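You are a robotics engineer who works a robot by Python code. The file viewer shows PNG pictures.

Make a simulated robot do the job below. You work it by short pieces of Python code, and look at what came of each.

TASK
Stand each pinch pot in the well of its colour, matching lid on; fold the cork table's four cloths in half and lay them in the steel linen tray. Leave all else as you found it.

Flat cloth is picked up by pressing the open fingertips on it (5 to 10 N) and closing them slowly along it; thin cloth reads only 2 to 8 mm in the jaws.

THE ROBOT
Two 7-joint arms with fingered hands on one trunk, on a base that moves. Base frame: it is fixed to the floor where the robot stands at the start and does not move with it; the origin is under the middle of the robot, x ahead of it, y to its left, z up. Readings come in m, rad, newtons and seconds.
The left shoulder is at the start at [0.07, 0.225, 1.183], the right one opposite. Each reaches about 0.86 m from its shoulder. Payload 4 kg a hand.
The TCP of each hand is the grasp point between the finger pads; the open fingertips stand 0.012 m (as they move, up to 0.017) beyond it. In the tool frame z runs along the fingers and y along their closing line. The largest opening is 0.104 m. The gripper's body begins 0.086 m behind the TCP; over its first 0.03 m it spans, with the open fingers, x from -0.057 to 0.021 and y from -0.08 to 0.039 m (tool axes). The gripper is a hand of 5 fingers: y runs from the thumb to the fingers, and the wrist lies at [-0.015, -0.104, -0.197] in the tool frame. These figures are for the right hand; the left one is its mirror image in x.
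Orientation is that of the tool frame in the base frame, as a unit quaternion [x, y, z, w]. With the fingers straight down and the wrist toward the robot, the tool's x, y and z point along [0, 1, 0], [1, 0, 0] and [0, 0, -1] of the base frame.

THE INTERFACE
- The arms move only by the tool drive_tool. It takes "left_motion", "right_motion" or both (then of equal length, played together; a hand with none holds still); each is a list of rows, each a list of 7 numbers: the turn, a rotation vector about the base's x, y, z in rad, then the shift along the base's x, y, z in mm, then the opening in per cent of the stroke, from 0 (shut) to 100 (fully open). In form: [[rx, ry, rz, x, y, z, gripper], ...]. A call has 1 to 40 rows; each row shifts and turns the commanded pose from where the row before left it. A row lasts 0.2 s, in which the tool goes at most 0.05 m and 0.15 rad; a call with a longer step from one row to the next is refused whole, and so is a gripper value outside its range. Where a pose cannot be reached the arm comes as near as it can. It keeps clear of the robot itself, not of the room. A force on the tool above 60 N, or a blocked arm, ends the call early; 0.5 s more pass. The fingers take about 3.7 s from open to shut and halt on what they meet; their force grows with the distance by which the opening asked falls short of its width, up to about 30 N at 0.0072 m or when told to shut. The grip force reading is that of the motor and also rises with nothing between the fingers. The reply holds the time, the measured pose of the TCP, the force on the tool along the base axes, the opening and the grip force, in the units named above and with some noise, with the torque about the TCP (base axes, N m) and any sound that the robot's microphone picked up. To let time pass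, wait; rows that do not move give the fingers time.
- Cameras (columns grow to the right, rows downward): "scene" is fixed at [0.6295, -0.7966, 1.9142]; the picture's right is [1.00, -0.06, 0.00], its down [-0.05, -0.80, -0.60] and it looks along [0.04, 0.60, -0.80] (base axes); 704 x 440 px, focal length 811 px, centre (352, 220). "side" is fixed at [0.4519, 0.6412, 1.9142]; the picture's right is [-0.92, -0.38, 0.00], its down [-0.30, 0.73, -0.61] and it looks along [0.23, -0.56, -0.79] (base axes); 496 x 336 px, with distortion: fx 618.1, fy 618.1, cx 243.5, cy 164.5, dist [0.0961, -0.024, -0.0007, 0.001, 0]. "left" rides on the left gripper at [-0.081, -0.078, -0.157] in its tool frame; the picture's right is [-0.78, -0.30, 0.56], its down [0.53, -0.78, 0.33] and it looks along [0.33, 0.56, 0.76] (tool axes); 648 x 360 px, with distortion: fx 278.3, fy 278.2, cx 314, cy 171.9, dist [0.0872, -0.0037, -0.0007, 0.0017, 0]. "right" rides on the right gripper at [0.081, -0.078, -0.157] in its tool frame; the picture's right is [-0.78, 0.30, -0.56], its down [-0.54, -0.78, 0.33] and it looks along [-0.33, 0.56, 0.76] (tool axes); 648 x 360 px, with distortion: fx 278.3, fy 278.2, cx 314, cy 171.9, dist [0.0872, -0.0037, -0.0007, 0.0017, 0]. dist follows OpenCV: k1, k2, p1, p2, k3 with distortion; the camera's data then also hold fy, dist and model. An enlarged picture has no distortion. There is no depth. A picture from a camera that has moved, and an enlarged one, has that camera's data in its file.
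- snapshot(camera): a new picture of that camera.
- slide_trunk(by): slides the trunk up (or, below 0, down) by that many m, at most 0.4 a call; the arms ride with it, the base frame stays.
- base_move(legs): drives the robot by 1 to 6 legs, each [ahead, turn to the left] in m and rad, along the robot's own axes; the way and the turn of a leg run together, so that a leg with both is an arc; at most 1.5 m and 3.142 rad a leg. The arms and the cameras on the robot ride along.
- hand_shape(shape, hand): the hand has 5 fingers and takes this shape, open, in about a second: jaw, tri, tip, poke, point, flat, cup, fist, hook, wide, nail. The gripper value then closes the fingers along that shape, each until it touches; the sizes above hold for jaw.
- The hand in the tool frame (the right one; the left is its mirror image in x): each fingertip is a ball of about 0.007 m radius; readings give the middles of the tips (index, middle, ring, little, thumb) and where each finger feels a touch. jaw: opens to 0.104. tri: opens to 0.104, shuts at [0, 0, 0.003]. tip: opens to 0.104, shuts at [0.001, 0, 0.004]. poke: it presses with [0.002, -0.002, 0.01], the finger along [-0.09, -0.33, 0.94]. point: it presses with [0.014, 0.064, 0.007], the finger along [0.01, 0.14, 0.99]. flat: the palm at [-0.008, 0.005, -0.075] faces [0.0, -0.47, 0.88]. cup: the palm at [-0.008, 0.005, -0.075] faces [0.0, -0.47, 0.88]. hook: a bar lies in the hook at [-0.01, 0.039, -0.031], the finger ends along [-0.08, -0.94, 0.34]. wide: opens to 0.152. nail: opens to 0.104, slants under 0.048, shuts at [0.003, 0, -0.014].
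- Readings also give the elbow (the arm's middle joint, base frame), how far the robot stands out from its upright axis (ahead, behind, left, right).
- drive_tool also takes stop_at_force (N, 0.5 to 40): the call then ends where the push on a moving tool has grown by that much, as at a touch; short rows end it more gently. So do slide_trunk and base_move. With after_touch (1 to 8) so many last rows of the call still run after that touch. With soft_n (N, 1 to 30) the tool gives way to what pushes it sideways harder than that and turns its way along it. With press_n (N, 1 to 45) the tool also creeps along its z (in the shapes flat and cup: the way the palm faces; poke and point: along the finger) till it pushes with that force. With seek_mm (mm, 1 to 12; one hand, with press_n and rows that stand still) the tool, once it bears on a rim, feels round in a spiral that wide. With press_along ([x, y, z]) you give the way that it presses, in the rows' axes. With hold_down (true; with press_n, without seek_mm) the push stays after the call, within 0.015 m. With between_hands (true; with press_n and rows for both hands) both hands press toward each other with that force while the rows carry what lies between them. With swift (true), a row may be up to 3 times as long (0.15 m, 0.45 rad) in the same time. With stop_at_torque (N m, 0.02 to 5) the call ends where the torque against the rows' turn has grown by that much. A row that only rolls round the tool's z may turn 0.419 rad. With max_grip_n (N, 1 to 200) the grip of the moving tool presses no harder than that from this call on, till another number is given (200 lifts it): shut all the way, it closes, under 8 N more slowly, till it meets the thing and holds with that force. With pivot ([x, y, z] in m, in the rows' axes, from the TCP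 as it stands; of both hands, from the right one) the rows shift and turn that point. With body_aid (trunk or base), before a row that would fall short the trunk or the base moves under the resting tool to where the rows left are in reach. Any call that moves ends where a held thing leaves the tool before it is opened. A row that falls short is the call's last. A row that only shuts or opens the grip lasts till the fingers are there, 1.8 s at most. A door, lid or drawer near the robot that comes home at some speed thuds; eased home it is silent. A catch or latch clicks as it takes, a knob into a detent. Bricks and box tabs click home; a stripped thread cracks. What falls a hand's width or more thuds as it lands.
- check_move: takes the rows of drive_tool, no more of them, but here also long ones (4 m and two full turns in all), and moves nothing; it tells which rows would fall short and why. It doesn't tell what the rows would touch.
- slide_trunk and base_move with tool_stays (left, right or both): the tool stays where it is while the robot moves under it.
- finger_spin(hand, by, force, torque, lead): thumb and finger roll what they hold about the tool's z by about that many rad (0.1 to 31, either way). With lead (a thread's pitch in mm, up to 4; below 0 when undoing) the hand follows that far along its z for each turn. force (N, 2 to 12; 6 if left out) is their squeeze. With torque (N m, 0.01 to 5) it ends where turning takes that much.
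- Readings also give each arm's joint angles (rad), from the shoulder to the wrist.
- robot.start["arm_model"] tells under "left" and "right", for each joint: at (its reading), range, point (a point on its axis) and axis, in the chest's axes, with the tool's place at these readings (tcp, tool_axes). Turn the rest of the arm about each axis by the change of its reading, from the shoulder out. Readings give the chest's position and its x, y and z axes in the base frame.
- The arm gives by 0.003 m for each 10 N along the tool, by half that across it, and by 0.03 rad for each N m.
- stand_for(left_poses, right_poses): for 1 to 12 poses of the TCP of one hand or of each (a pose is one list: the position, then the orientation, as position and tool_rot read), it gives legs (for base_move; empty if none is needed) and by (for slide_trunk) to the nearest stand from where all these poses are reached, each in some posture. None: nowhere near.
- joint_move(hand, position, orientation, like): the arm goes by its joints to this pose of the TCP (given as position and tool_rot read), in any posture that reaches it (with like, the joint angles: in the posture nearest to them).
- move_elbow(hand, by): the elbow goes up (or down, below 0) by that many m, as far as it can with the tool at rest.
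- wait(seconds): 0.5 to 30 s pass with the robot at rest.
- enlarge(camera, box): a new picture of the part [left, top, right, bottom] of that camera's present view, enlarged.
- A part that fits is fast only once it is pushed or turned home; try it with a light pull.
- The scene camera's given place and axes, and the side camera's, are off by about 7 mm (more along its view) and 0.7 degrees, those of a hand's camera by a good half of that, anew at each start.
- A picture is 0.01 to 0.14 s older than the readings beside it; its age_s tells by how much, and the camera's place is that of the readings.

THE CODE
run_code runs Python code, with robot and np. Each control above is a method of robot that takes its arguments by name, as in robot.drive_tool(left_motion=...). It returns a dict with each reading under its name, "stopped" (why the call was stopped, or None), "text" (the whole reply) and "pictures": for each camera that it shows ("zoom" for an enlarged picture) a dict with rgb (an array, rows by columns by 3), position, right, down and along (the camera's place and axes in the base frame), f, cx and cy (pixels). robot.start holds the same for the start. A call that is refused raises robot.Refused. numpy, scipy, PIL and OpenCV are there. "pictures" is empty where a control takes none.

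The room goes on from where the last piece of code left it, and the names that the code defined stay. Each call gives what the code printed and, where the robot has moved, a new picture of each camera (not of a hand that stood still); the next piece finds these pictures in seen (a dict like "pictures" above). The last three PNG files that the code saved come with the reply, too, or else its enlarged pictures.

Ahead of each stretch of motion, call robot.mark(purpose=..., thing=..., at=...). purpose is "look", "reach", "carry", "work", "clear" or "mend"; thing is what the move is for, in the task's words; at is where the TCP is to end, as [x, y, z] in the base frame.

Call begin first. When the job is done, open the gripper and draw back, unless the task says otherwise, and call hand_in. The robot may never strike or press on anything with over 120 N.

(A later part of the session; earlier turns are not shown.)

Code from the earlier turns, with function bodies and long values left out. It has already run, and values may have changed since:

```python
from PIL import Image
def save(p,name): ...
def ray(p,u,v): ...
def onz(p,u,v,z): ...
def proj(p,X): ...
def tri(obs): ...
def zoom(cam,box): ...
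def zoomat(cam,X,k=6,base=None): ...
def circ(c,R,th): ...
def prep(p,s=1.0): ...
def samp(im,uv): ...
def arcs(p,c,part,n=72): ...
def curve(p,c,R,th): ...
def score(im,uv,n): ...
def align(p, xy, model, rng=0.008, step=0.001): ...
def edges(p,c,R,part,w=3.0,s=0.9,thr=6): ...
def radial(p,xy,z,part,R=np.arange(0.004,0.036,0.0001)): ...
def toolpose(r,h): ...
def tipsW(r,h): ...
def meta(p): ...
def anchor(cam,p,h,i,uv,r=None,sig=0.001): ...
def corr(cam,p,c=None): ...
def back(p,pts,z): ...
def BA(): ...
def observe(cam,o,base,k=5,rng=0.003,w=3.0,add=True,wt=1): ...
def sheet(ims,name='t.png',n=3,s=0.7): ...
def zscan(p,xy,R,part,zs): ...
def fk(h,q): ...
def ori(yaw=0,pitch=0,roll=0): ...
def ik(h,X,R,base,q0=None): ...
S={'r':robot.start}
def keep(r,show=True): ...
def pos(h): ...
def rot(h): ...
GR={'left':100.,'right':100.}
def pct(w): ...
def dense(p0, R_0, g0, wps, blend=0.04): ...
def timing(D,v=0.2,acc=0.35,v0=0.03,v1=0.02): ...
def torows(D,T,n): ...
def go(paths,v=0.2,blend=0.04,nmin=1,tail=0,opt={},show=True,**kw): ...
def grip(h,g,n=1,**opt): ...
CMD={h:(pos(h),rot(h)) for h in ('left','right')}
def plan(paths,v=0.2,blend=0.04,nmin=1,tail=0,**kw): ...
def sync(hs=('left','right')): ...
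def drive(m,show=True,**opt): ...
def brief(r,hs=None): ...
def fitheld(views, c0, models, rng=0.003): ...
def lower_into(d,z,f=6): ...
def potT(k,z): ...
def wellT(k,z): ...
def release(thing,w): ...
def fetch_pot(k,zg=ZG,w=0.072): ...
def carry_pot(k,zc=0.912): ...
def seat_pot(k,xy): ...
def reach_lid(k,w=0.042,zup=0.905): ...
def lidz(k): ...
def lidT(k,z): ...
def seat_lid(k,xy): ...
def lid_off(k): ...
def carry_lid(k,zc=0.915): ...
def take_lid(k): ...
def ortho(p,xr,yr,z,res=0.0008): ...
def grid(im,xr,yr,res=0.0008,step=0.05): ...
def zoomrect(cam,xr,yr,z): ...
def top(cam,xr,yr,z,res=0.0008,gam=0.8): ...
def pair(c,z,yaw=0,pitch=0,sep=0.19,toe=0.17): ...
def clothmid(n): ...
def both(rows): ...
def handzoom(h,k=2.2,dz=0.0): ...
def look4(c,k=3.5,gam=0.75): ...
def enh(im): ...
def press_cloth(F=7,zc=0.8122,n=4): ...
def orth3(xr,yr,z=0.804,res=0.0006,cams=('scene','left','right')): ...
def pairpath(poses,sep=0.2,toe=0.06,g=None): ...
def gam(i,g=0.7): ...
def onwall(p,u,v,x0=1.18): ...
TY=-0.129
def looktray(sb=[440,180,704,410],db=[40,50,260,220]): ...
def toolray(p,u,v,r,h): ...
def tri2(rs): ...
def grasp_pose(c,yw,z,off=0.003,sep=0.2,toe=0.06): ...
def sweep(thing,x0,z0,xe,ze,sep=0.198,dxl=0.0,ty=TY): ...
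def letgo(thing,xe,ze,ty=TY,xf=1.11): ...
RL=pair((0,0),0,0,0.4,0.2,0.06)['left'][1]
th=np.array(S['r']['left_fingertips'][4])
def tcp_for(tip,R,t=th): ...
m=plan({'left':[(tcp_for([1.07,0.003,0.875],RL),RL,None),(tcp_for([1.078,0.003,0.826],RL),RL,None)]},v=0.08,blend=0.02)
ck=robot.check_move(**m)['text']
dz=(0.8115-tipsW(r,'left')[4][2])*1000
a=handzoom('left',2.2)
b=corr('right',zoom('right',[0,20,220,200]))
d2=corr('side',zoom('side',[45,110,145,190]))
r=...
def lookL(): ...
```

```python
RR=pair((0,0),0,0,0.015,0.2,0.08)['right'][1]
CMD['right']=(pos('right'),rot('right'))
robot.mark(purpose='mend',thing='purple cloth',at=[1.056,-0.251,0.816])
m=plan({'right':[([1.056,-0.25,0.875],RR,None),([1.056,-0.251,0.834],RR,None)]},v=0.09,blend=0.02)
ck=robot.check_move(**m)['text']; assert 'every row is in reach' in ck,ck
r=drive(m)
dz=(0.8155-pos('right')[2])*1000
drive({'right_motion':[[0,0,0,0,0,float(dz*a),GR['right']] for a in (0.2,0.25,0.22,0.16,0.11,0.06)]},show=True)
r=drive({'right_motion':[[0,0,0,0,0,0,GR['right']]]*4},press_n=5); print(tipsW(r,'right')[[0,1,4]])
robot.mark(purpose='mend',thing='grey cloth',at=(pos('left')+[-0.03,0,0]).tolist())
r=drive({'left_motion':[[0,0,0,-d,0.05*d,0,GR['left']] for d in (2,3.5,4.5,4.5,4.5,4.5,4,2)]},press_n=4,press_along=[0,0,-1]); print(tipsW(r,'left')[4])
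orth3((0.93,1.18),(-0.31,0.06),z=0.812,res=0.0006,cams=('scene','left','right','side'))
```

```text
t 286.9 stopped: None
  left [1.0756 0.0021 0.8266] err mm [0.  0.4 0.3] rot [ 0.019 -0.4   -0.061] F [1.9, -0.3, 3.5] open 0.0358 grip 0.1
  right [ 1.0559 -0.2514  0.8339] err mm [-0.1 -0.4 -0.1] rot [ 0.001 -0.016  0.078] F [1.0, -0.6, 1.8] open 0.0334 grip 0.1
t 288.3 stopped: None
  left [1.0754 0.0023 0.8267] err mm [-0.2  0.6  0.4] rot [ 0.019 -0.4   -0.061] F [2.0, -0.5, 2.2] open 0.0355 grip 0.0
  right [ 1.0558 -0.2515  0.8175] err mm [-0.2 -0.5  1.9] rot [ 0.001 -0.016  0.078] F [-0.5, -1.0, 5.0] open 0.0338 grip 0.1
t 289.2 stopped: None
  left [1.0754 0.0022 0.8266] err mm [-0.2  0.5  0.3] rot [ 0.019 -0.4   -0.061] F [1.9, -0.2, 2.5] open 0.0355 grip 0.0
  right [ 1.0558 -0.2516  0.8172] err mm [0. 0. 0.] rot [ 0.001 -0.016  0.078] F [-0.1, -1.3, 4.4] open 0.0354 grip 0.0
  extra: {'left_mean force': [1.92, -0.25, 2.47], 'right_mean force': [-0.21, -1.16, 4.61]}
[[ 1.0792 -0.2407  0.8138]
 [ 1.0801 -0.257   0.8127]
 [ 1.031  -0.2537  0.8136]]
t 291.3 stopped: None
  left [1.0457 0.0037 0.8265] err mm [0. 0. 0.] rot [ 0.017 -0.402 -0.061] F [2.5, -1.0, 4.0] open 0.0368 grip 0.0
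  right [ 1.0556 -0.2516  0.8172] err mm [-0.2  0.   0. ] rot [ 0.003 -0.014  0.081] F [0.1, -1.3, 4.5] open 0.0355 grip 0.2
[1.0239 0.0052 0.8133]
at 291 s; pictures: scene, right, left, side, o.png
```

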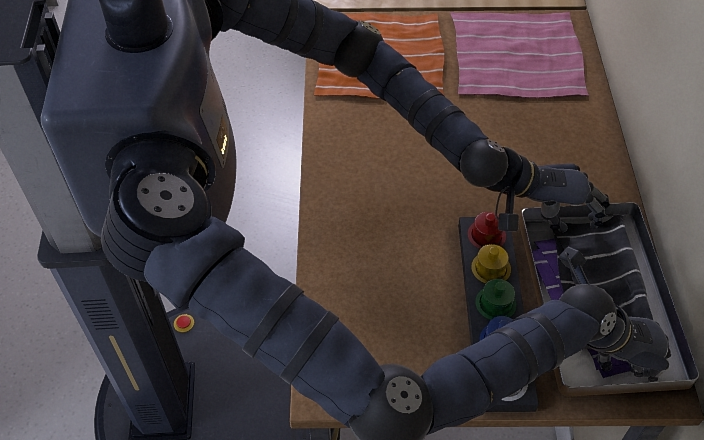

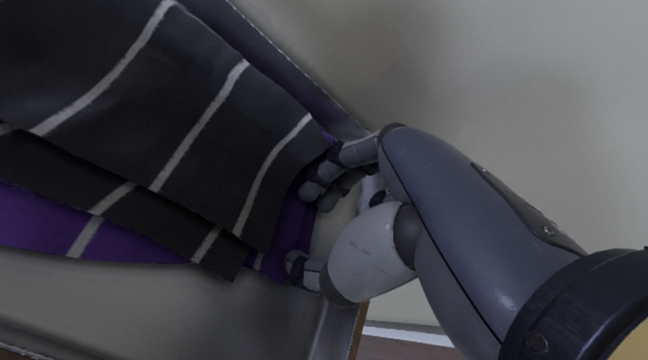

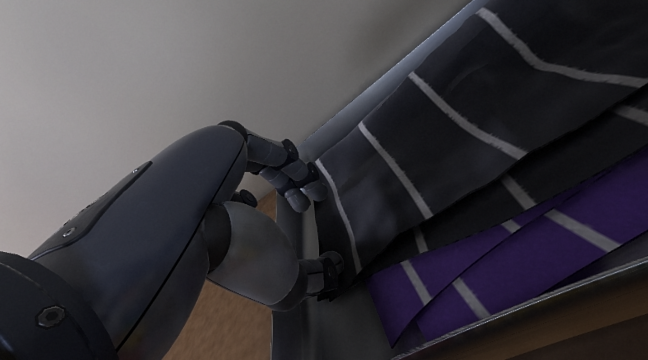

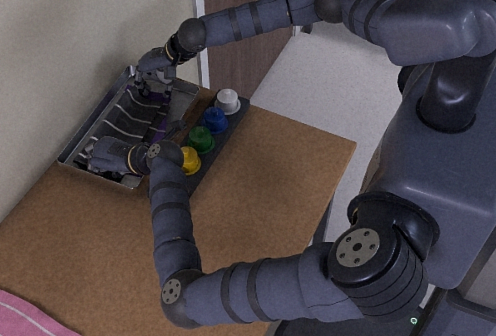

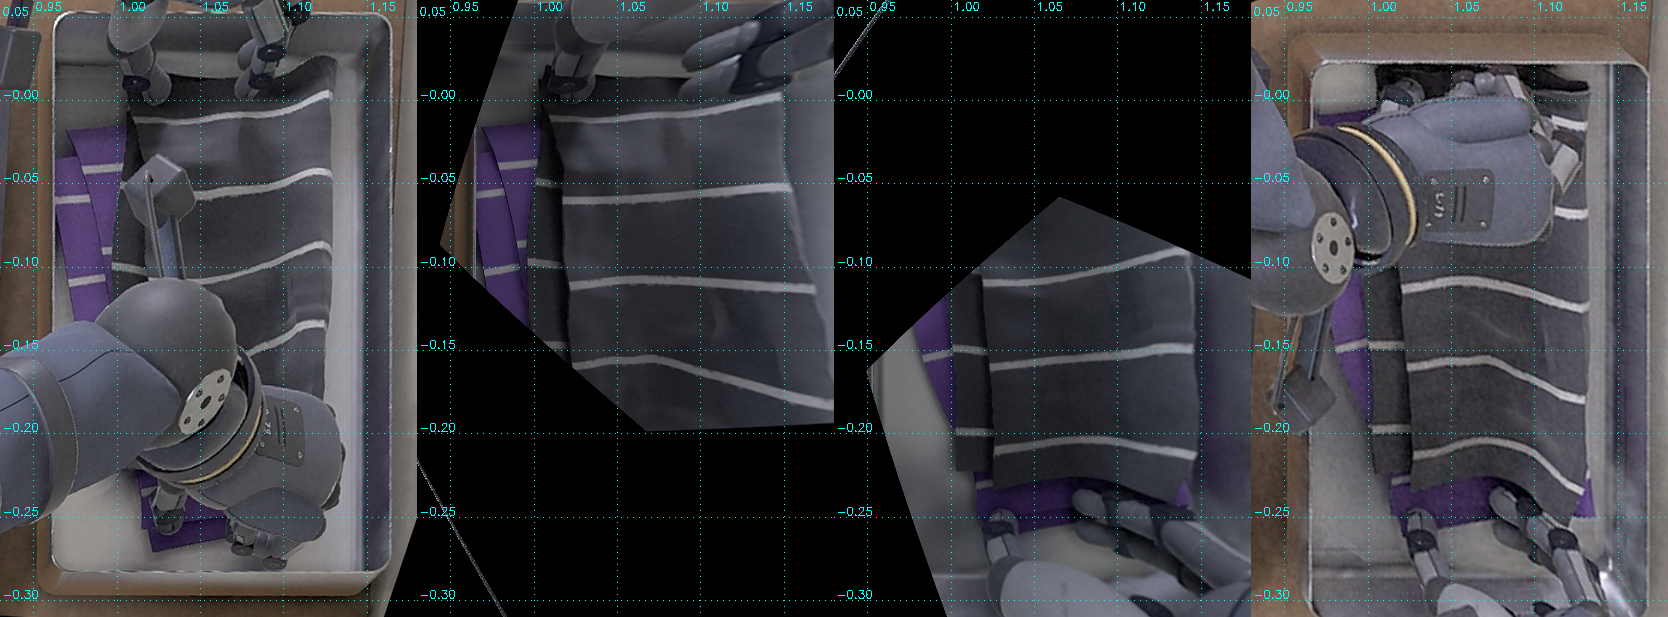

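```python
robot.mark(purpose='clear',thing='grey cloth',at=[1.0,-0.2,0.97])
sync()
P=pair((0.97,-0.09),0.99,0,0.1,0.22,0.08)
r=go({h:[(CMD[h][0]+[0,0,0.085],None,None),(P[h][0],P[h][1],pct(0.06))] for h in P},v=0.12,blend=0.03,acc=0.2)
orth3((0.93,1.18),(-0.31,0.06),z=0.812,res=0.0006,cams=('scene','left','right','side'))
def ev(base,poses):
    for q in poses:
        P=pair(q[:2],q[2],q[3],q[4],0.2,0.06); s=''
        for h in P:
            qq,e,el,wr=ik(h,*P[h],base,S['r'][h+'_joint angles']); s+=' | %s q2 %.2f q4 %.2f q6 %.2f q7 %.2f e %.3f elb %s'%(h[0],qq[1],qq[3],qq[5],qq[6],e,el.round(2))
        print(base[:3],q[:3],s)
OR=[(0.753,0.476,0.812,-0.08,0.01),(0.753,0.476,0.95,-0.08,0.05)]; PK=[(1.036,0.459,0.812,-0.08,0.01),(1.036,0.459,0.95,-0.08,0.05)]
TR=[(0.95,TY,0.995,0,0.25),(0.95,TY,0.91,0,0.25),(1.09,TY,0.855,0,0.15)]
for hd in (0.6,0.9): ev((0.367,0,hd,1.183),OR)
for hd in (0.55,0.8): ev((0.42,0.10,hd,1.183),OR)
for hd in (0.25,0.35): ev((0.42,0.10,hd,1.183),PK)
ev((0.42,0.13,0.3,1.183),PK)
for hd in (-0.15,-0.25): ev((0.42,0.12,hd,1.183),TR)
def sf(poses):
    L=[];Rr=[]
    for q in poses:
        P=pair(q[:2],q[2],q[3],q[4],0.2,0.06); L.append([*P['left'][0],*P['left'][1].as_quat()]); Rr.append([*P['right'][0],*P['right'][1].as_quat()])
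    print(robot.stand_for(left_poses=np.array(L).tolist(),right_poses=np.array(Rr).tolist())['text'][:300])
sf(OR); sf(PK); sf(PK+TR)
```

```text
t 294.2 stopped: None
  left [0.9695 0.02   0.9868] err mm [-0.5 -0.  -3.2] rot [ 0.004 -0.098 -0.078] F [1.4, -1.0, -0.8] open 0.0582 grip 0.2
  right [ 0.9705 -0.2     0.9876] err mm [ 0.5  0.  -2.4] rot [-0.007 -0.1    0.076] F [0.4, -1.1, 0.4] open 0.0587 grip 0.0
(0.367, 0, 0.6) (0.753, 0.476, 0.812)  | l q2 0.61 q4 1.19 q6 -1.06 q7 -0.54 e 0.000 elb [0.37 0.49 1.  ] | r q2 -0.16 q4 1.23 q6 -1.79 q7 1.96 e 0.000 elb [0.75 0.07 1.03]
(0.367, 0, 0.6) (0.753, 0.476, 0.95)  | l q2 0.62 q4 1.37 q6 -1.36 q7 -0.42 e 0.000 elb [0.38 0.5  1.03] | r q2 -0.15 q4 1.39 q6 -1.96 q7 2.01 e 0.000 elb [0.78 0.09 1.13]
(0.367, 0, 0.9) (0.753, 0.476, 0.812)  | l q2 0.14 q4 0.69 q6 -1.02 q7 -0.78 e 0.000 elb [0.39 0.44 1.04] | r q2 0.23 q4 1.56 q6 -1.94 q7 2.11 e 0.000 elb [0.81 0.1  1.02]
(0.367, 0, 0.9) (0.753, 0.476, 0.95)  | l q2 0.28 q4 0.96 q6 -1.15 q7 -0.54 e 0.000 elb [0.37 0.48 1.09] | r q2 0.24 q4 1.70 q6 -1.96 q7 2.31 e 0.000 elb [0.84 0.13 1.18]
(0.42, 0.1, 0.55) (0.753, 0.476, 0.812)  | l q2 0.95 q4 1.75 q6 -0.85 q7 -0.02 e 0.000 elb [0.35 0.62 1.04] | r q2 -0.03 q4 1.69 q6 -1.96 q7 2.24 e 0.000 elb [0.83 0.12 1.03]
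(0.42, 0.1, 0.55) (0.753, 0.476, 0.95)  | l q2 0.92 q4 1.91 q6 -1.24 q7 -0.01 e 0.000 elb [0.36 0.63 1.04] | r q2 -0.07 q4 1.83 q6 -1.96 q7 2.41 e 0.000 elb [0.85 0.15 1.19]
(0.42, 0.1, 0.8) (0.753, 0.476, 0.812)  | l q2 0.56 q4 1.52 q6 -0.99 q7 -0.20 e 0.000 elb [0.35 0.58 1.  ] | r q2 0.22 q4 1.88 q6 -1.96 q7 2.52 e 0.000 elb [0.88 0.18 1.07]
(0.42, 0.1, 0.8) (0.753, 0.476, 0.95)  | l q2 0.60 q4 1.68 q6 -1.22 q7 -0.09 e 0.000 elb [0.35 0.6  1.05] | r q2 0.18 q4 2.03 q6 -1.96 q7 2.63 e 0.000 elb [0.89 0.2  1.21]
(0.42, 0.1, 0.25) (1.036, 0.459, 0.812)  | l q2 0.52 q4 0.89 q6 -0.93 q7 -0.30 e 0.000 elb [0.63 0.54 1.02] | r q2 -0.23 q4 0.74 q6 -1.24 q7 1.44 e 0.000 elb [0.81 0.06 1.07]
(0.42, 0.1, 0.25) (1.036, 0.459, 0.95)  | l q2 0.52 q4 1.12 q6 -1.27 q7 -0.23 e 0.000 elb [0.64 0.55 1.04] | r q2 -0.15 q4 0.99 q6 -1.49 q7 1.42 e 0.000 elb [0.84 0.05 1.14]
(0.42, 0.1, 0.35) (1.036, 0.459, 0.812)  | l q2 0.33 q4 0.70 q6 -0.92 q7 -0.40 e 0.000 elb [0.64 0.52 1.03] | r q2 -0.05 q4 0.93 q6 -1.33 q7 1.51 e 0.000 elb [0.84 0.05 1.06]
(0.42, 0.1, 0.35) (1.036, 0.459, 0.95)  | l q2 0.39 q4 0.98 q6 -1.20 q7 -0.26 e 0.000 elb [0.64 0.54 1.06] | r q2 0.01 q4 1.14 q6 -1.56 q7 1.48 e 0.000 elb [0.86 0.04 1.13]
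(0.42, 0.13, 0.3) (1.036, 0.459, 0.812)  | l q2 0.44 q4 0.91 q6 -0.92 q7 -0.22 e 0.000 elb [0.63 0.56 1.02] | r q2 -0.02 q4 1.02 q6 -1.34 q7 1.50 e 0.000 elb [0.84 0.05 1.06]
(0.42, 0.13, 0.3) (1.036, 0.459, 0.95)  | l q2 0.43 q4 1.14 q6 -1.26 q7 -0.16 e 0.000 elb [0.64 0.57 1.04] | r q2 0.03 q4 1.21 q6 -1.56 q7 1.47 e 0.000 elb [0.86 0.04 1.13]
(0.42, 0.12, -0.15) (0.95, -0.129, 0.995)  | l q2 0.06 q4 1.76 q6 -1.86 q7 1.35 e 0.000 elb [0.83 0.29 1.06] | r q2 1.19 q4 2.03 q6 -0.92 q7 0.82 e 0.000 elb [ 0.55 -0.43  1.15]
(0.42, 0.12, -0.15) (0.95, -0.129, 0.91)  | l q2 0.07 q4 1.70 q6 -1.74 q7 1.35 e 0.000 elb [0.8  0.3  1.01] | r q2 1.16 q4 1.97 q6 -0.77 q7 0.95 e 0.000 elb [ 0.55 -0.42  1.12]
(0.42, 0.12, -0.15) (1.09, -0.129, 0.855)  | l q2 -0.02 q4 1.06 q6 -1.26 q7 1.16 e 0.000 elb [0.81 0.26 1.03] | r q2 0.71 q4 1.25 q6 -0.68 q7 0.54 e 0.000 elb [ 0.67 -0.35  1.09]
(0.42, 0.12, -0.25) (0.95, -0.129, 0.995)  | l q2 0.16 q4 1.85 q6 -1.93 q7 1.34 e 0.000 elb [0.84 0.28 1.05] | r q2 1.02 q4 1.95 q6 -0.94 q7 0.77 e 0.000 elb [ 0.54 -0.42  1.14]
(0.42, 0.12, -0.25) (0.95, -0.129, 0.91)  | l q2 0.18 q4 1.79 q6 -1.79 q7 1.38 e 0.000 elb [0.82 0.29 1.  ] | r q2 1.00 q4 1.89 q6 -0.79 q7 0.88 e 0.000 elb [ 0.54 -0.42  1.11]
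(0.42, 0.12, -0.25) (1.09, -0.129, 0.855)  | l q2 0.13 q4 1.21 q6 -1.33 q7 1.19 e 0.000 elb [0.83 0.27 1.02] | r q2 0.54 q4 1.12 q6 -0.68 q7 0.44 e 0.000 elb [ 0.66 -0.33  1.08]
legs: [[0.0, -1.571], [-0.225, 0.0], [0.0, 1.571]]
by: 0.0
legs: [[0.0, 0.785], [0.3182, 0.0], [0.0, -0.785]]
by: 0.0
legs: None
by: None
at 294 s; pictures: scene, right, left, side, o.png
```

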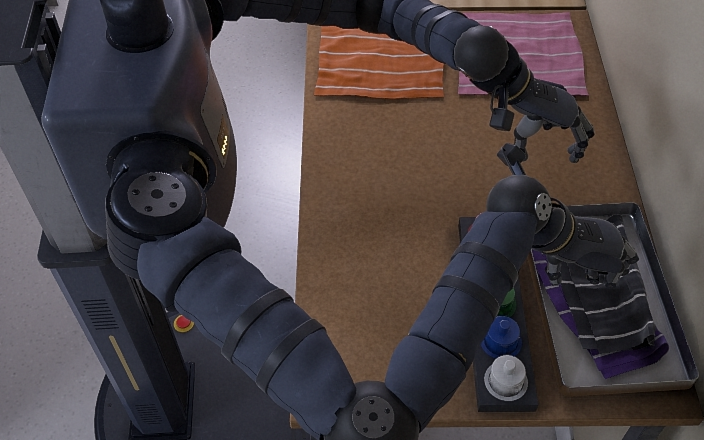

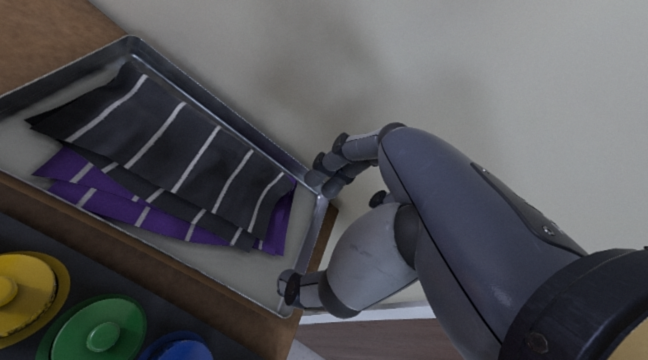

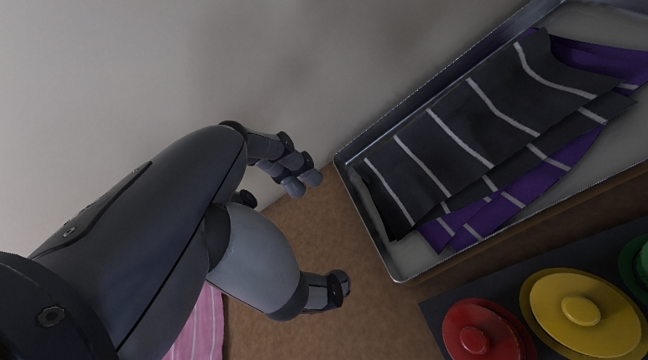

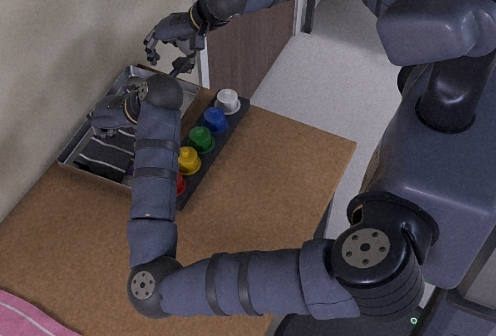

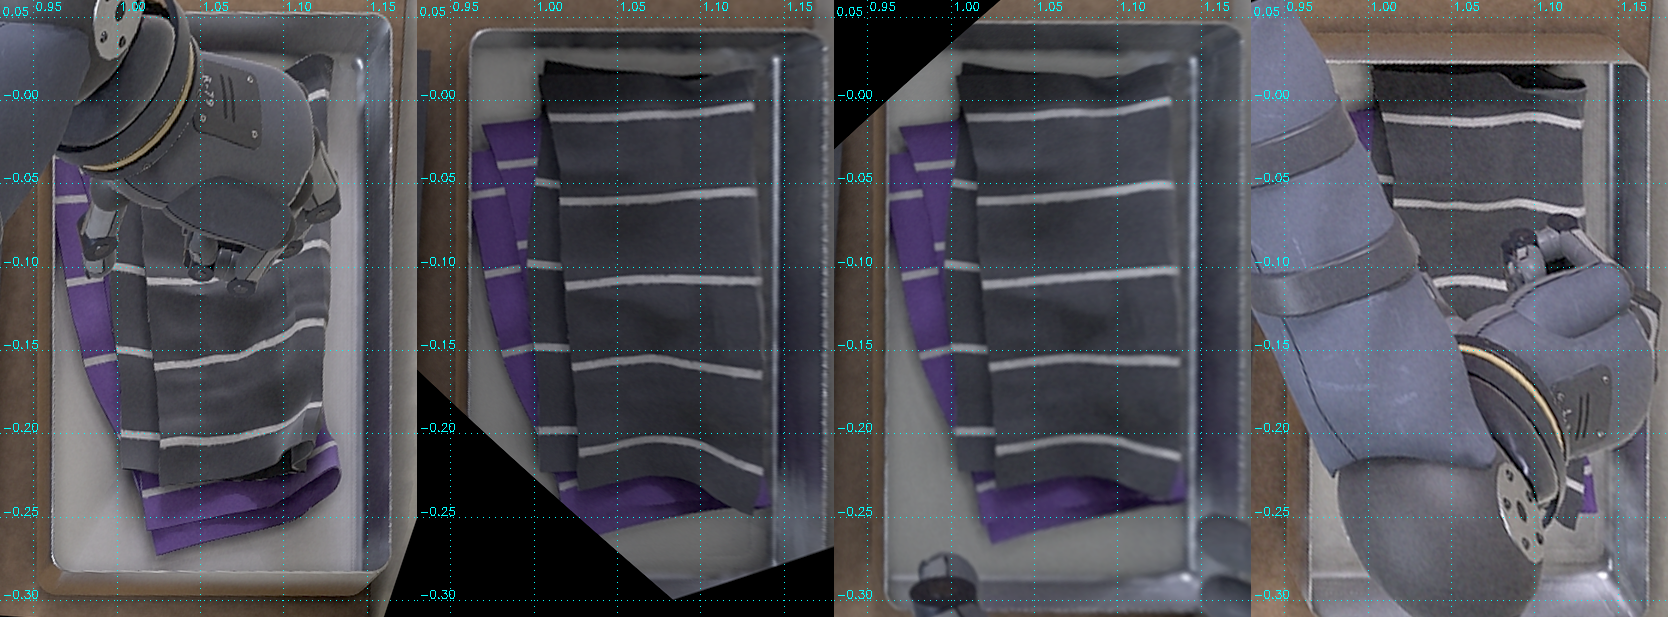

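```python
ev((0.367,0,1.1,1.183),[(0.753,0.476,0.812,1.49,0.01),(0.753,0.476,0.95,1.49,0.05)])
robot.mark(purpose='reach',thing='orange cloth',at=[0.853,0.468,0.812])
r=keep(robot.base_move(legs=[[0,1.1]]),False); sync(); brief(r); print(r['robot x, y, heading'],r['chest position'],r['chest axes'])
orth3((0.58,0.93),(0.31,0.66),z=0.805,cams=('scene','left','right'),res=0.0006)
```

```text
(0.367, 0, 1.1) (0.753, 0.476, 0.812)  | l q2 0.06 q4 1.44 q6 -1.65 q7 1.45 e 0.000 elb [0.31 0.4  0.98] | r q2 0.79 q4 1.42 q6 -0.72 q7 0.28 e 0.000 elb [0.9  0.06 1.08]
(0.367, 0, 1.1) (0.753, 0.476, 0.95)  | l q2 0.05 q4 1.60 q6 -1.92 q7 1.42 e 0.000 elb [0.33 0.43 1.04] | r q2 0.87 q4 1.59 q6 -0.96 q7 0.29 e 0.000 elb [0.91 0.05 1.13]
t 298.0 stopped: None
  left [0.6015 0.5569 0.9865] err mm [0. 0. 0.] rot [ 0.058 -0.085  1.06 ] F [0.1, -0.6, -0.3] open 0.0582 grip 0.0
  right [0.8013 0.4655 0.9873] err mm [0. 0. 0.] rot [ 0.051 -0.093  1.213] F [1.2, 0.1, -0.4] open 0.0587 grip 0.1
[0.3634, 0.0021, 1.136] [0.3654, 0.0001, 1.1834] [[0.4205, 0.9073, -0.0002], [-0.9073, 0.4205, 0.0001], [0.0002, 0.0001, 1.0]]
at 298 s; pictures: scene, right, left, side, o.png
```

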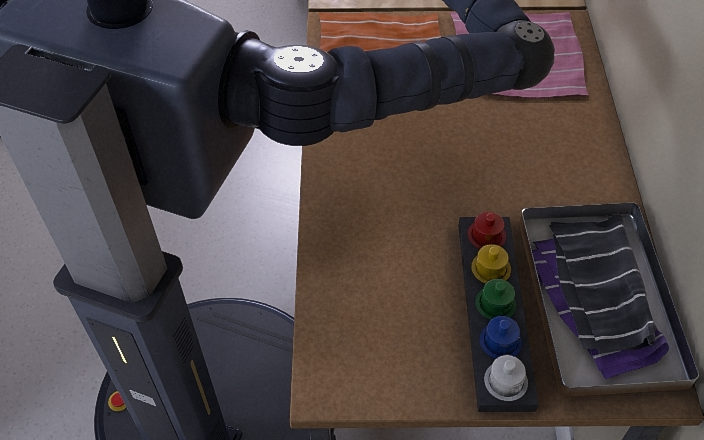

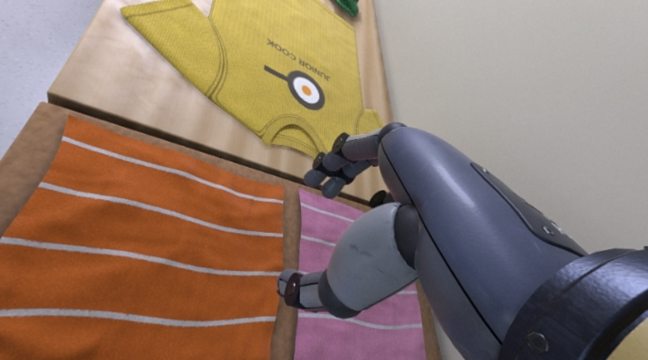

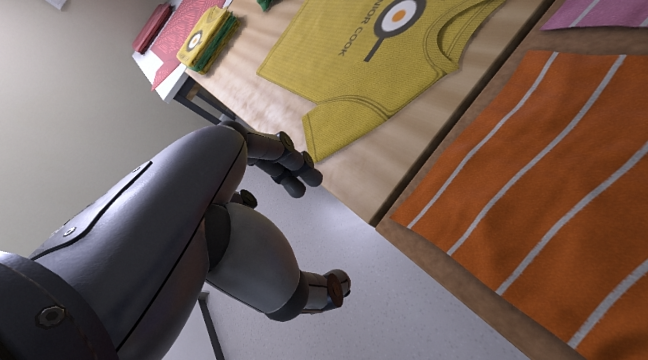

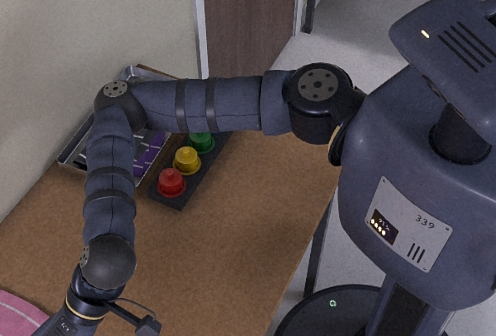

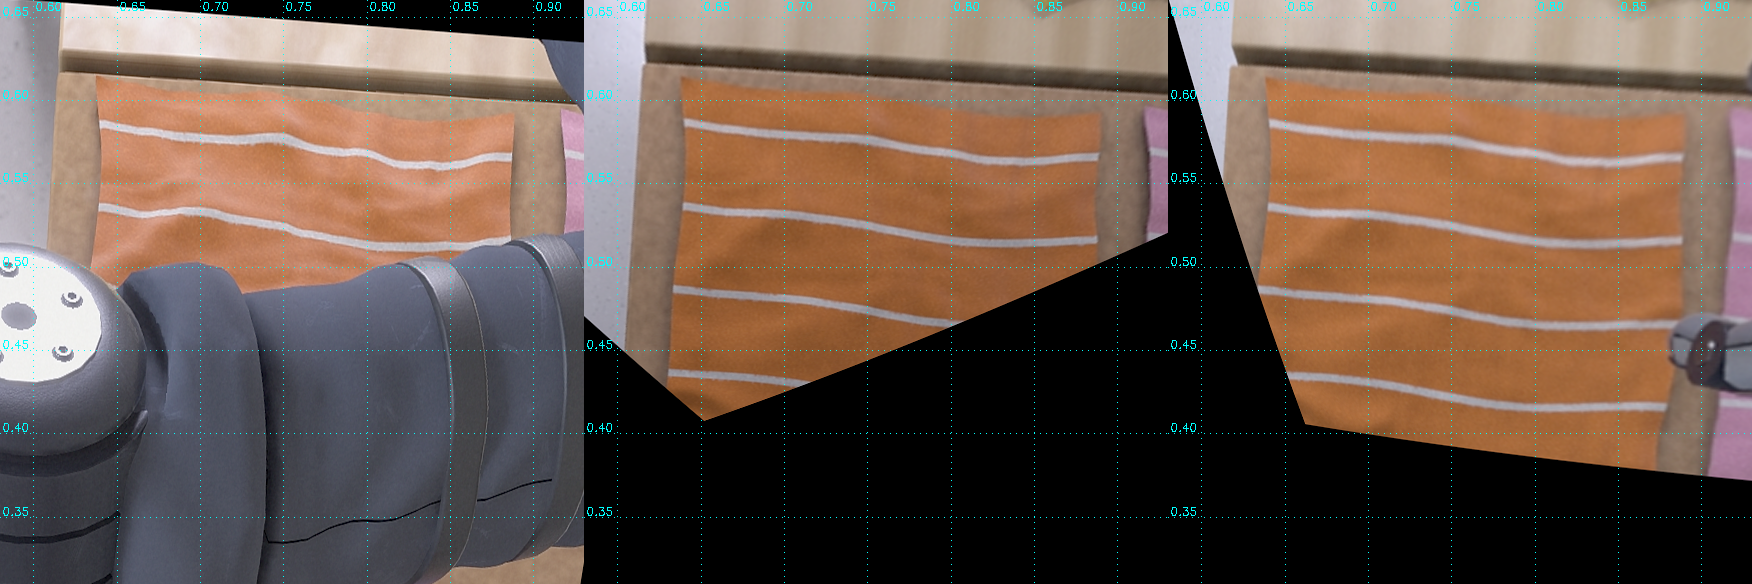

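```python
orth3((0.58,0.95),(0.30,0.66),z=0.802,res=0.0008,cams=('scene','side','left'))
a=robot.snapshot(camera='scene')['pictures']['scene']['rgb']; b=robot.snapshot(camera='side')['pictures']['side']['rgb']
Image.fromarray(a).resize((1408,880)).save('a.png'); Image.fromarray(b).resize((992,672)).save('b.png')
```

```text
at 298 s; pictures: o.png, a.png, b.png
```

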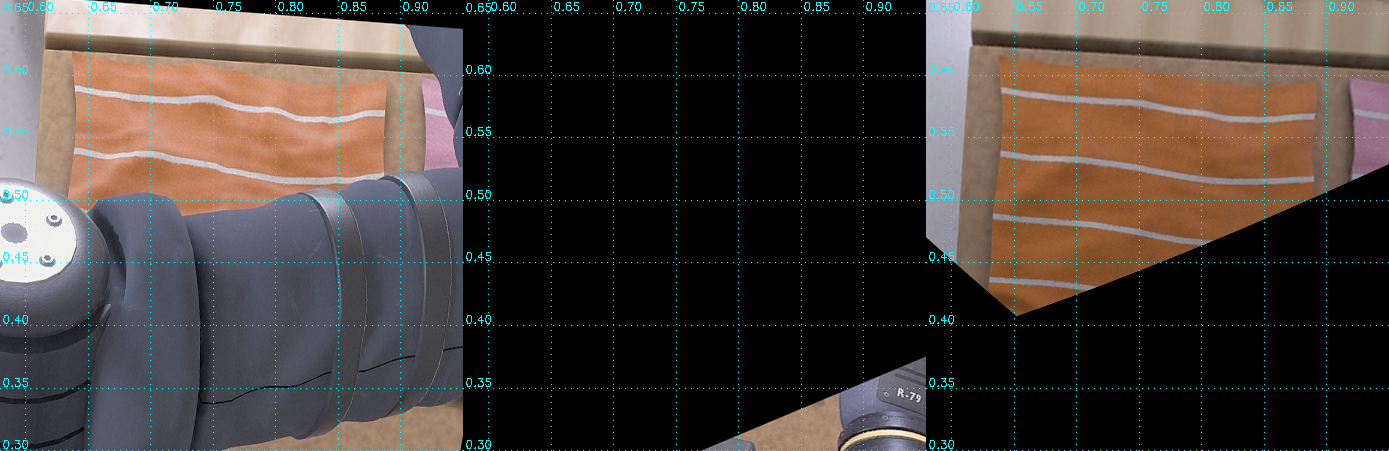

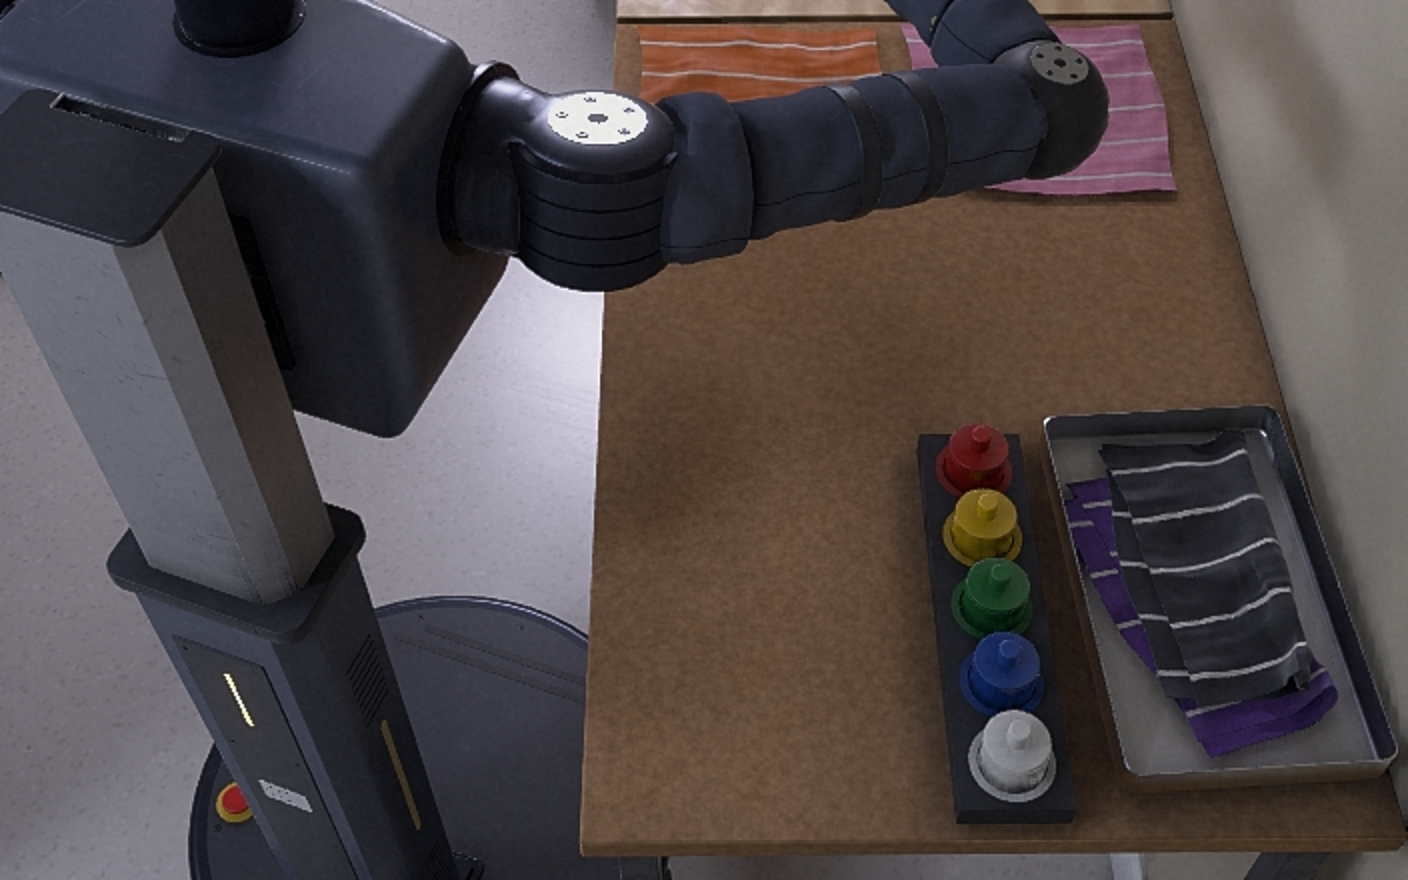

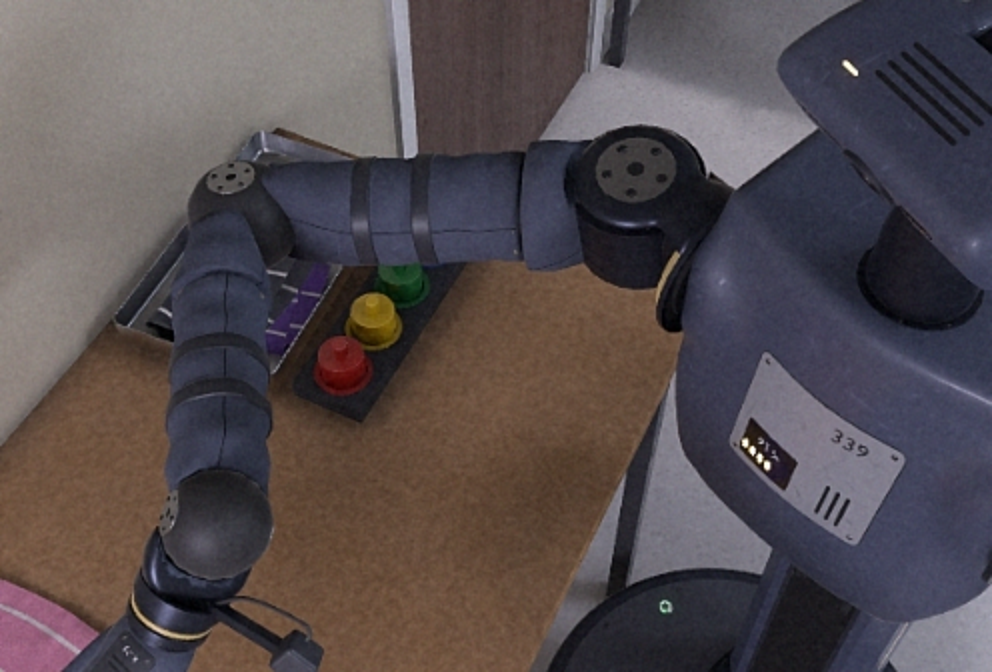

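```python
cO=np.array([0.7545,0.476]); yO=1.48
G=grasp_pose(cO,yO,0.828,off=0.005)
Gh=grasp_pose(cO,yO,0.87,off=0.005)
g=pct(0.083)
w={h:[(Gh[h][0],Gh[h][1],g),(G[h][0],G[h][1],g)] for h in G}
m=plan(w,v=0.16,blend=0.04,tail=2)
ck=robot.check_move(**m)['text']; print(len(m['left_motion']),ck)
for h in G: print(h,G[h][0])
ev((0.365,0.0,1.136),[(0.7545,0.481,0.81,1.48,0.01),(0.7545,0.481,0.88,1.48,0.1),(0.7545,0.481,0.95,1.45,0.2),(0.7545,0.481,1.0,1.35,0.25)])
```

```text
10 every row is in reach
left fingertips at the last pose, as now bent (base frame): [[0.67, 0.525, 0.824], [0.653, 0.528, 0.824], [0.629, 0.486, 0.884], [0.617, 0.487, 0.89], [0.649, 0.452, 0.825]]
right fingertips at the last pose, as now bent (base frame): [[0.846, 0.509, 0.825], [0.863, 0.509, 0.825], [0.879, 0.464, 0.883], [0.89, 0.462, 0.89], [0.853, 0.434, 0.825]]
left [0.6554 0.49   0.828 ]
right [0.8545 0.4719 0.828 ]
Traceback (most recent call last):
  File "code97", line 9, in <module>
    ev((0.365,0.0,1.136),[(0.7545,0.481,0.81,1.48,0.01),(0.7545,0.481,0.88,1.48,0.1),(0.7545,0.481,0.95,1.45,0.2),(0.7545,0.481,1.0,1.35,0.25)])
    ~~^^^^^^^^^^^^^^^^^^^^^^^^^^^^^^^^^^^^^^^^^^^^^^^^^^^^^^^^^^^^^^^^^^^^^^^^^^^^^^^^^^^^^^^^^^^^^^^^^^^^^^^^^^^^^^^^^^^^^^^^^^^^^^^^^^^^^^^^^^
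  File "code93", line 11, in ev
    qq,e,el,wr=ik(h,*P[h],base,S['r'][h+'_joint angles']); s+=' | %s q2 %.2f q4 %.2f q6 %.2f q7 %.2f e %.3f elb %s'%(h[0],qq[1],qq[3],qq[5],qq[6],e,el.round(2))
               ~~^^^^^^^^^^^^^^^^^^^^^^^^^^^^^^^^^^^^^^^^
  File "code11", line 15, in ik
    bx,by,bh,bz=base
    ^^^^^^^^^^^
ValueError: not enough values to unpack (expected 4, got 3)
at 298 s; pictures: scene, side
```

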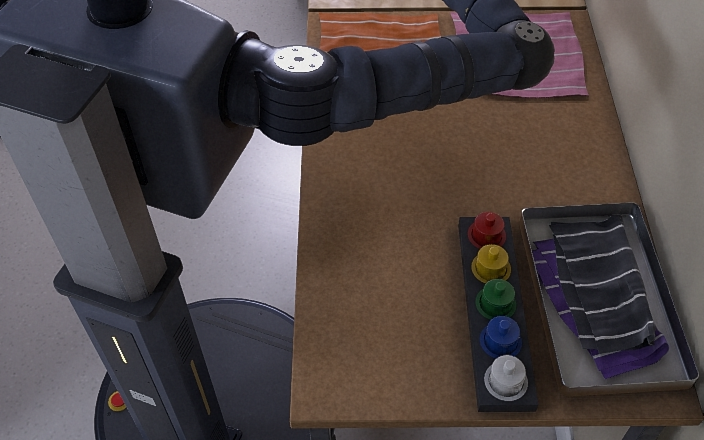

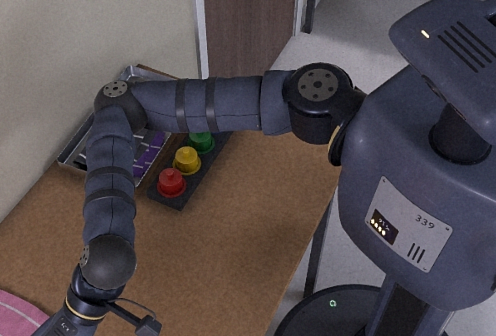

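```python
robot.mark(purpose='reach',thing='orange cloth',at=[0.8545,0.472,0.811])
r=drive(m)
for h in ('left','right'): print(h,tipsW(r,h)[[0,1,4]].round(4), r[h+'_joint angles'])
orth3((0.58,0.95),(0.30,0.66),z=0.803,res=0.0007,cams=('scene','left','right'))
```

```text
t 300.0 stopped: None
  left [0.6555 0.4903 0.8281] err mm [0.1 0.3 0.1] rot [ 0.008 -0.005  1.419] F [-0.4, 0.0, 0.7] open 0.081 grip 0.1
  right [0.855  0.4722 0.8276] err mm [ 0.5  0.3 -0.4] rot [ 0.011 -0.008  1.543] F [0.5, 0.6, 2.1] open 0.0821 grip 0.1
  extra: {'left_mean force': [-0.2, 0.07, 0.61], 'right_mean force': [0.52, 0.67, 1.62]}
left [[0.6714 0.5371 0.8241]
 [0.6547 0.5393 0.8243]
 [0.6485 0.4416 0.8238]] [0.925, 0.012, -1.225, 1.396, 0.215, -1.648, 1.412]
right [[0.8477 0.52   0.8245]
 [0.8647 0.5202 0.8241]
 [0.8538 0.4225 0.8241]] [1.157, 0.852, -1.433, 1.459, 1.129, -0.726, 0.309]
at 300 s; pictures: scene, right, left, side, o.png
```

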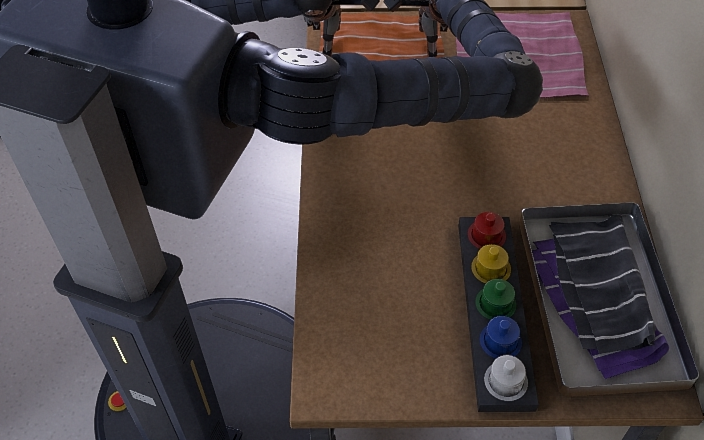

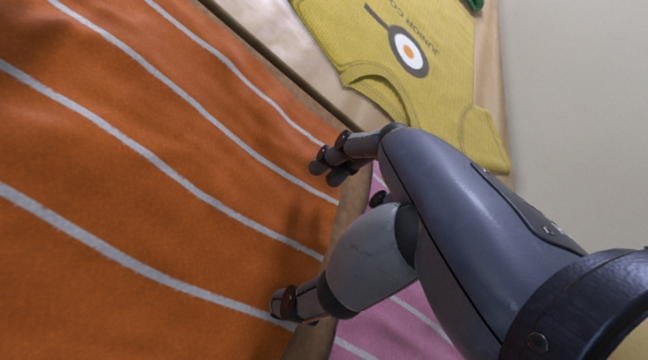

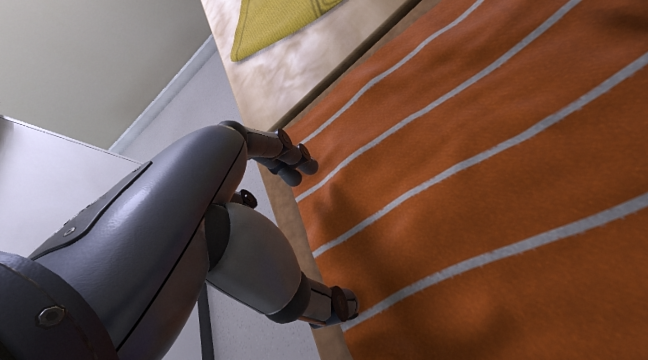

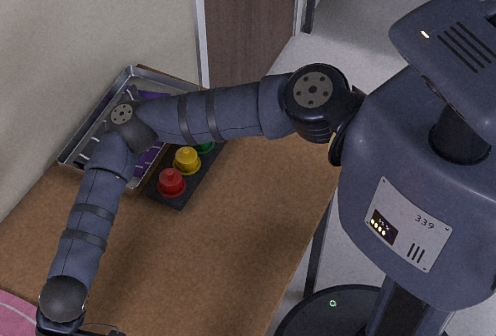

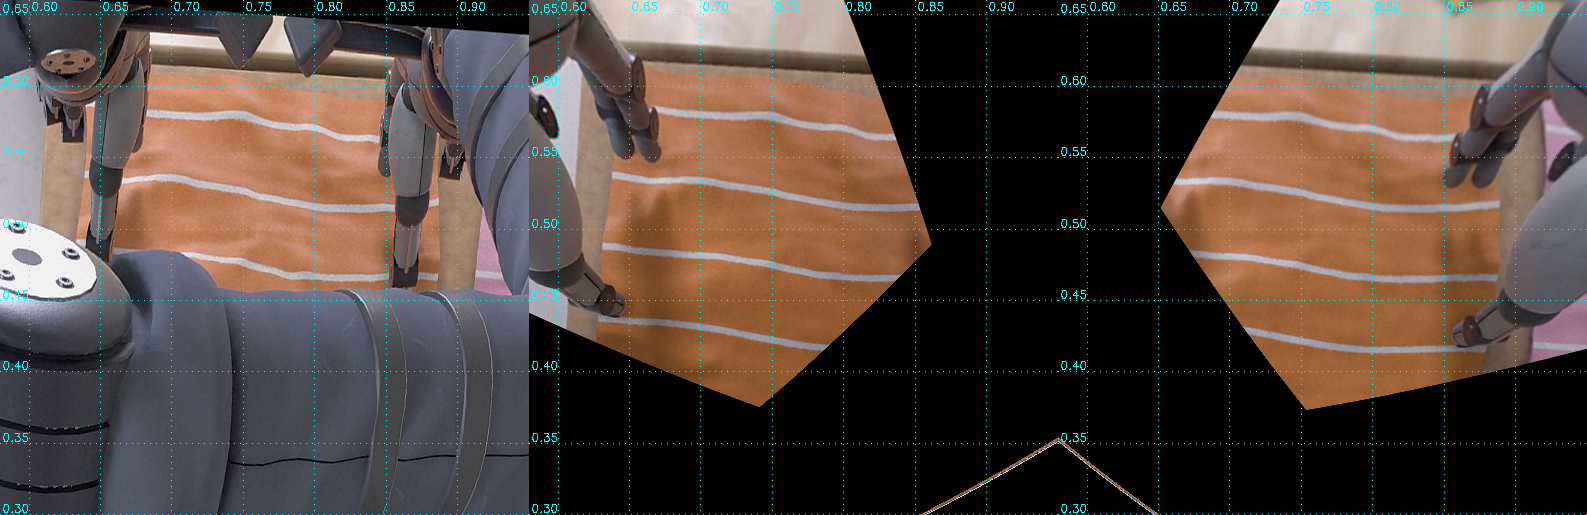

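```python
robot.mark(purpose='work',thing='orange cloth',at=[0.8545,0.472,0.811])
r=press_cloth(F=8,zc=0.8105)
for h in ('left','right'): print(h,tipsW(r,h)[[0,1,4]].round(4), {k:v for k,v in r.items() if k.startswith(h) and 'touch' in k})
```

```text
t 302.8 stopped: None
  left [0.6557 0.4901 0.8113] err mm [0. 0. 0.] rot [ 0.003 -0.006  1.417] F [0.4, -1.2, 8.3] open 0.0819 grip 7.8
  right [0.8541 0.4719 0.8111] err mm [0. 0. 0.] rot [ 0.011 -0.011  1.543] F [1.3, -0.2, 7.1] open 0.0811 grip 0.0
  extra: {'left_mean force': [1.13, -0.31, 7.02], 'right_mean force': [1.07, 0.01, 6.36]}
left [[0.6718 0.5344 0.8074]
 [0.6546 0.5384 0.8073]
 [0.6486 0.4414 0.8071]] {}
right [[0.8468 0.5197 0.8081]
 [0.8638 0.5199 0.8077]
 [0.8529 0.4222 0.8075]] {}
at 303 s; pictures: scene, right, left, side
```

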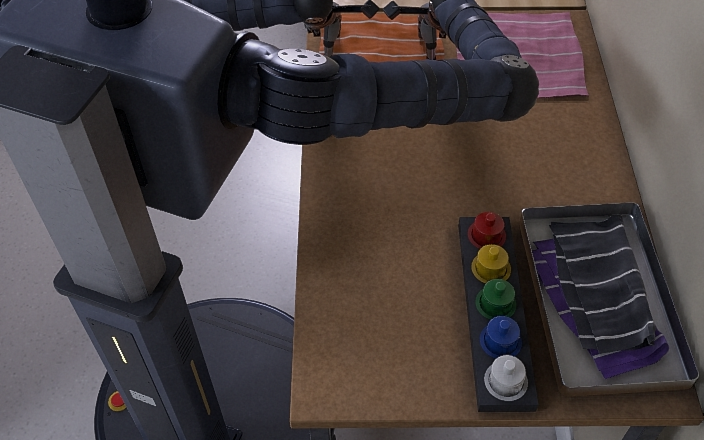

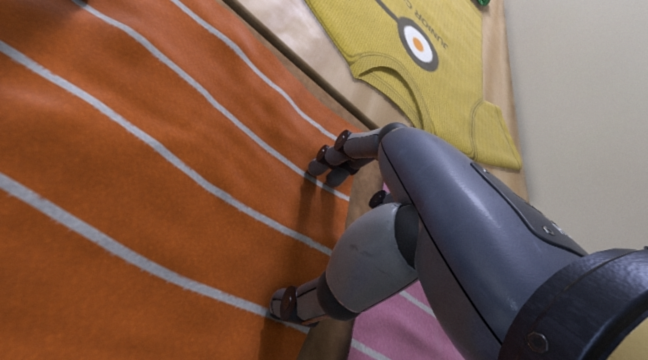

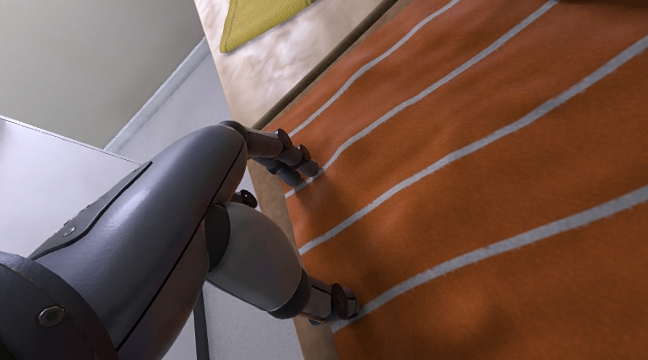

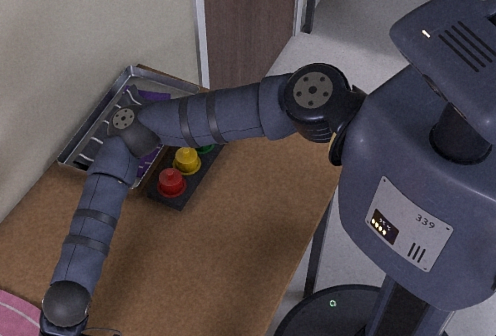

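```python
print([k for k in r])
r=drive(both([[0,0,0,0,0,0,0]]*3),max_grip_n=20)
for h in ('left','right'): print(h,tipsW(r,h)[[0,1,4]].round(4))
orth3((0.58,0.95),(0.30,0.66),z=0.803,res=0.0007,cams=('scene','left','right'))
```

```text
['stopped', 'text', 't', 'left_position', 'left_tool_rot', 'left_contact_force', 'left_mean force', 'left_ft_torque', 'left_opening', 'left_finger_force', 'left_shape', 'left_fingertips', 'left_joint angles', 'left_elbow', 'right_position', 'right_tool_rot', 'right_contact_force', 'right_mean force', 'right_ft_torque', 'right_opening', 'right_finger_force', 'right_shape', 'right_fingertips', 'right_joint angles', 'right_elbow', "left joints allow a turn about the tool's z of", "right joints allow a turn about the tool's z of", 'trunk travel left (down, up)', 'robot x, y, heading', 'stands out', 'chest position', 'chest axes', 'pictures']
t 306.3 stopped: None
  left [0.6553 0.4906 0.8114] err mm [-0.4  0.5  0.1] rot [ 0.008 -0.011  1.417] F [0.7, 0.7, 6.2] open 0.0078 grip 20.6
  right [0.854  0.4734 0.8103] err mm [-0.1  1.5 -0.8] rot [ 0.016 -0.013  1.543] F [0.4, 2.0, 4.6] open 0.0094 grip 20.1
  extra: {'left_mean force': [0.62, 0.84, 6.54], 'right_mean force': [1.09, -0.18, 6.78]}
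left [[0.6664 0.4999 0.8075]
 [0.647  0.4998 0.8085]
 [0.6566 0.4864 0.8111]]
right [[0.8475 0.4764 0.8075]
 [0.8629 0.4772 0.8092]
 [0.8528 0.4613 0.81  ]]
at 307 s; pictures: scene, right, left, side, o.png
```

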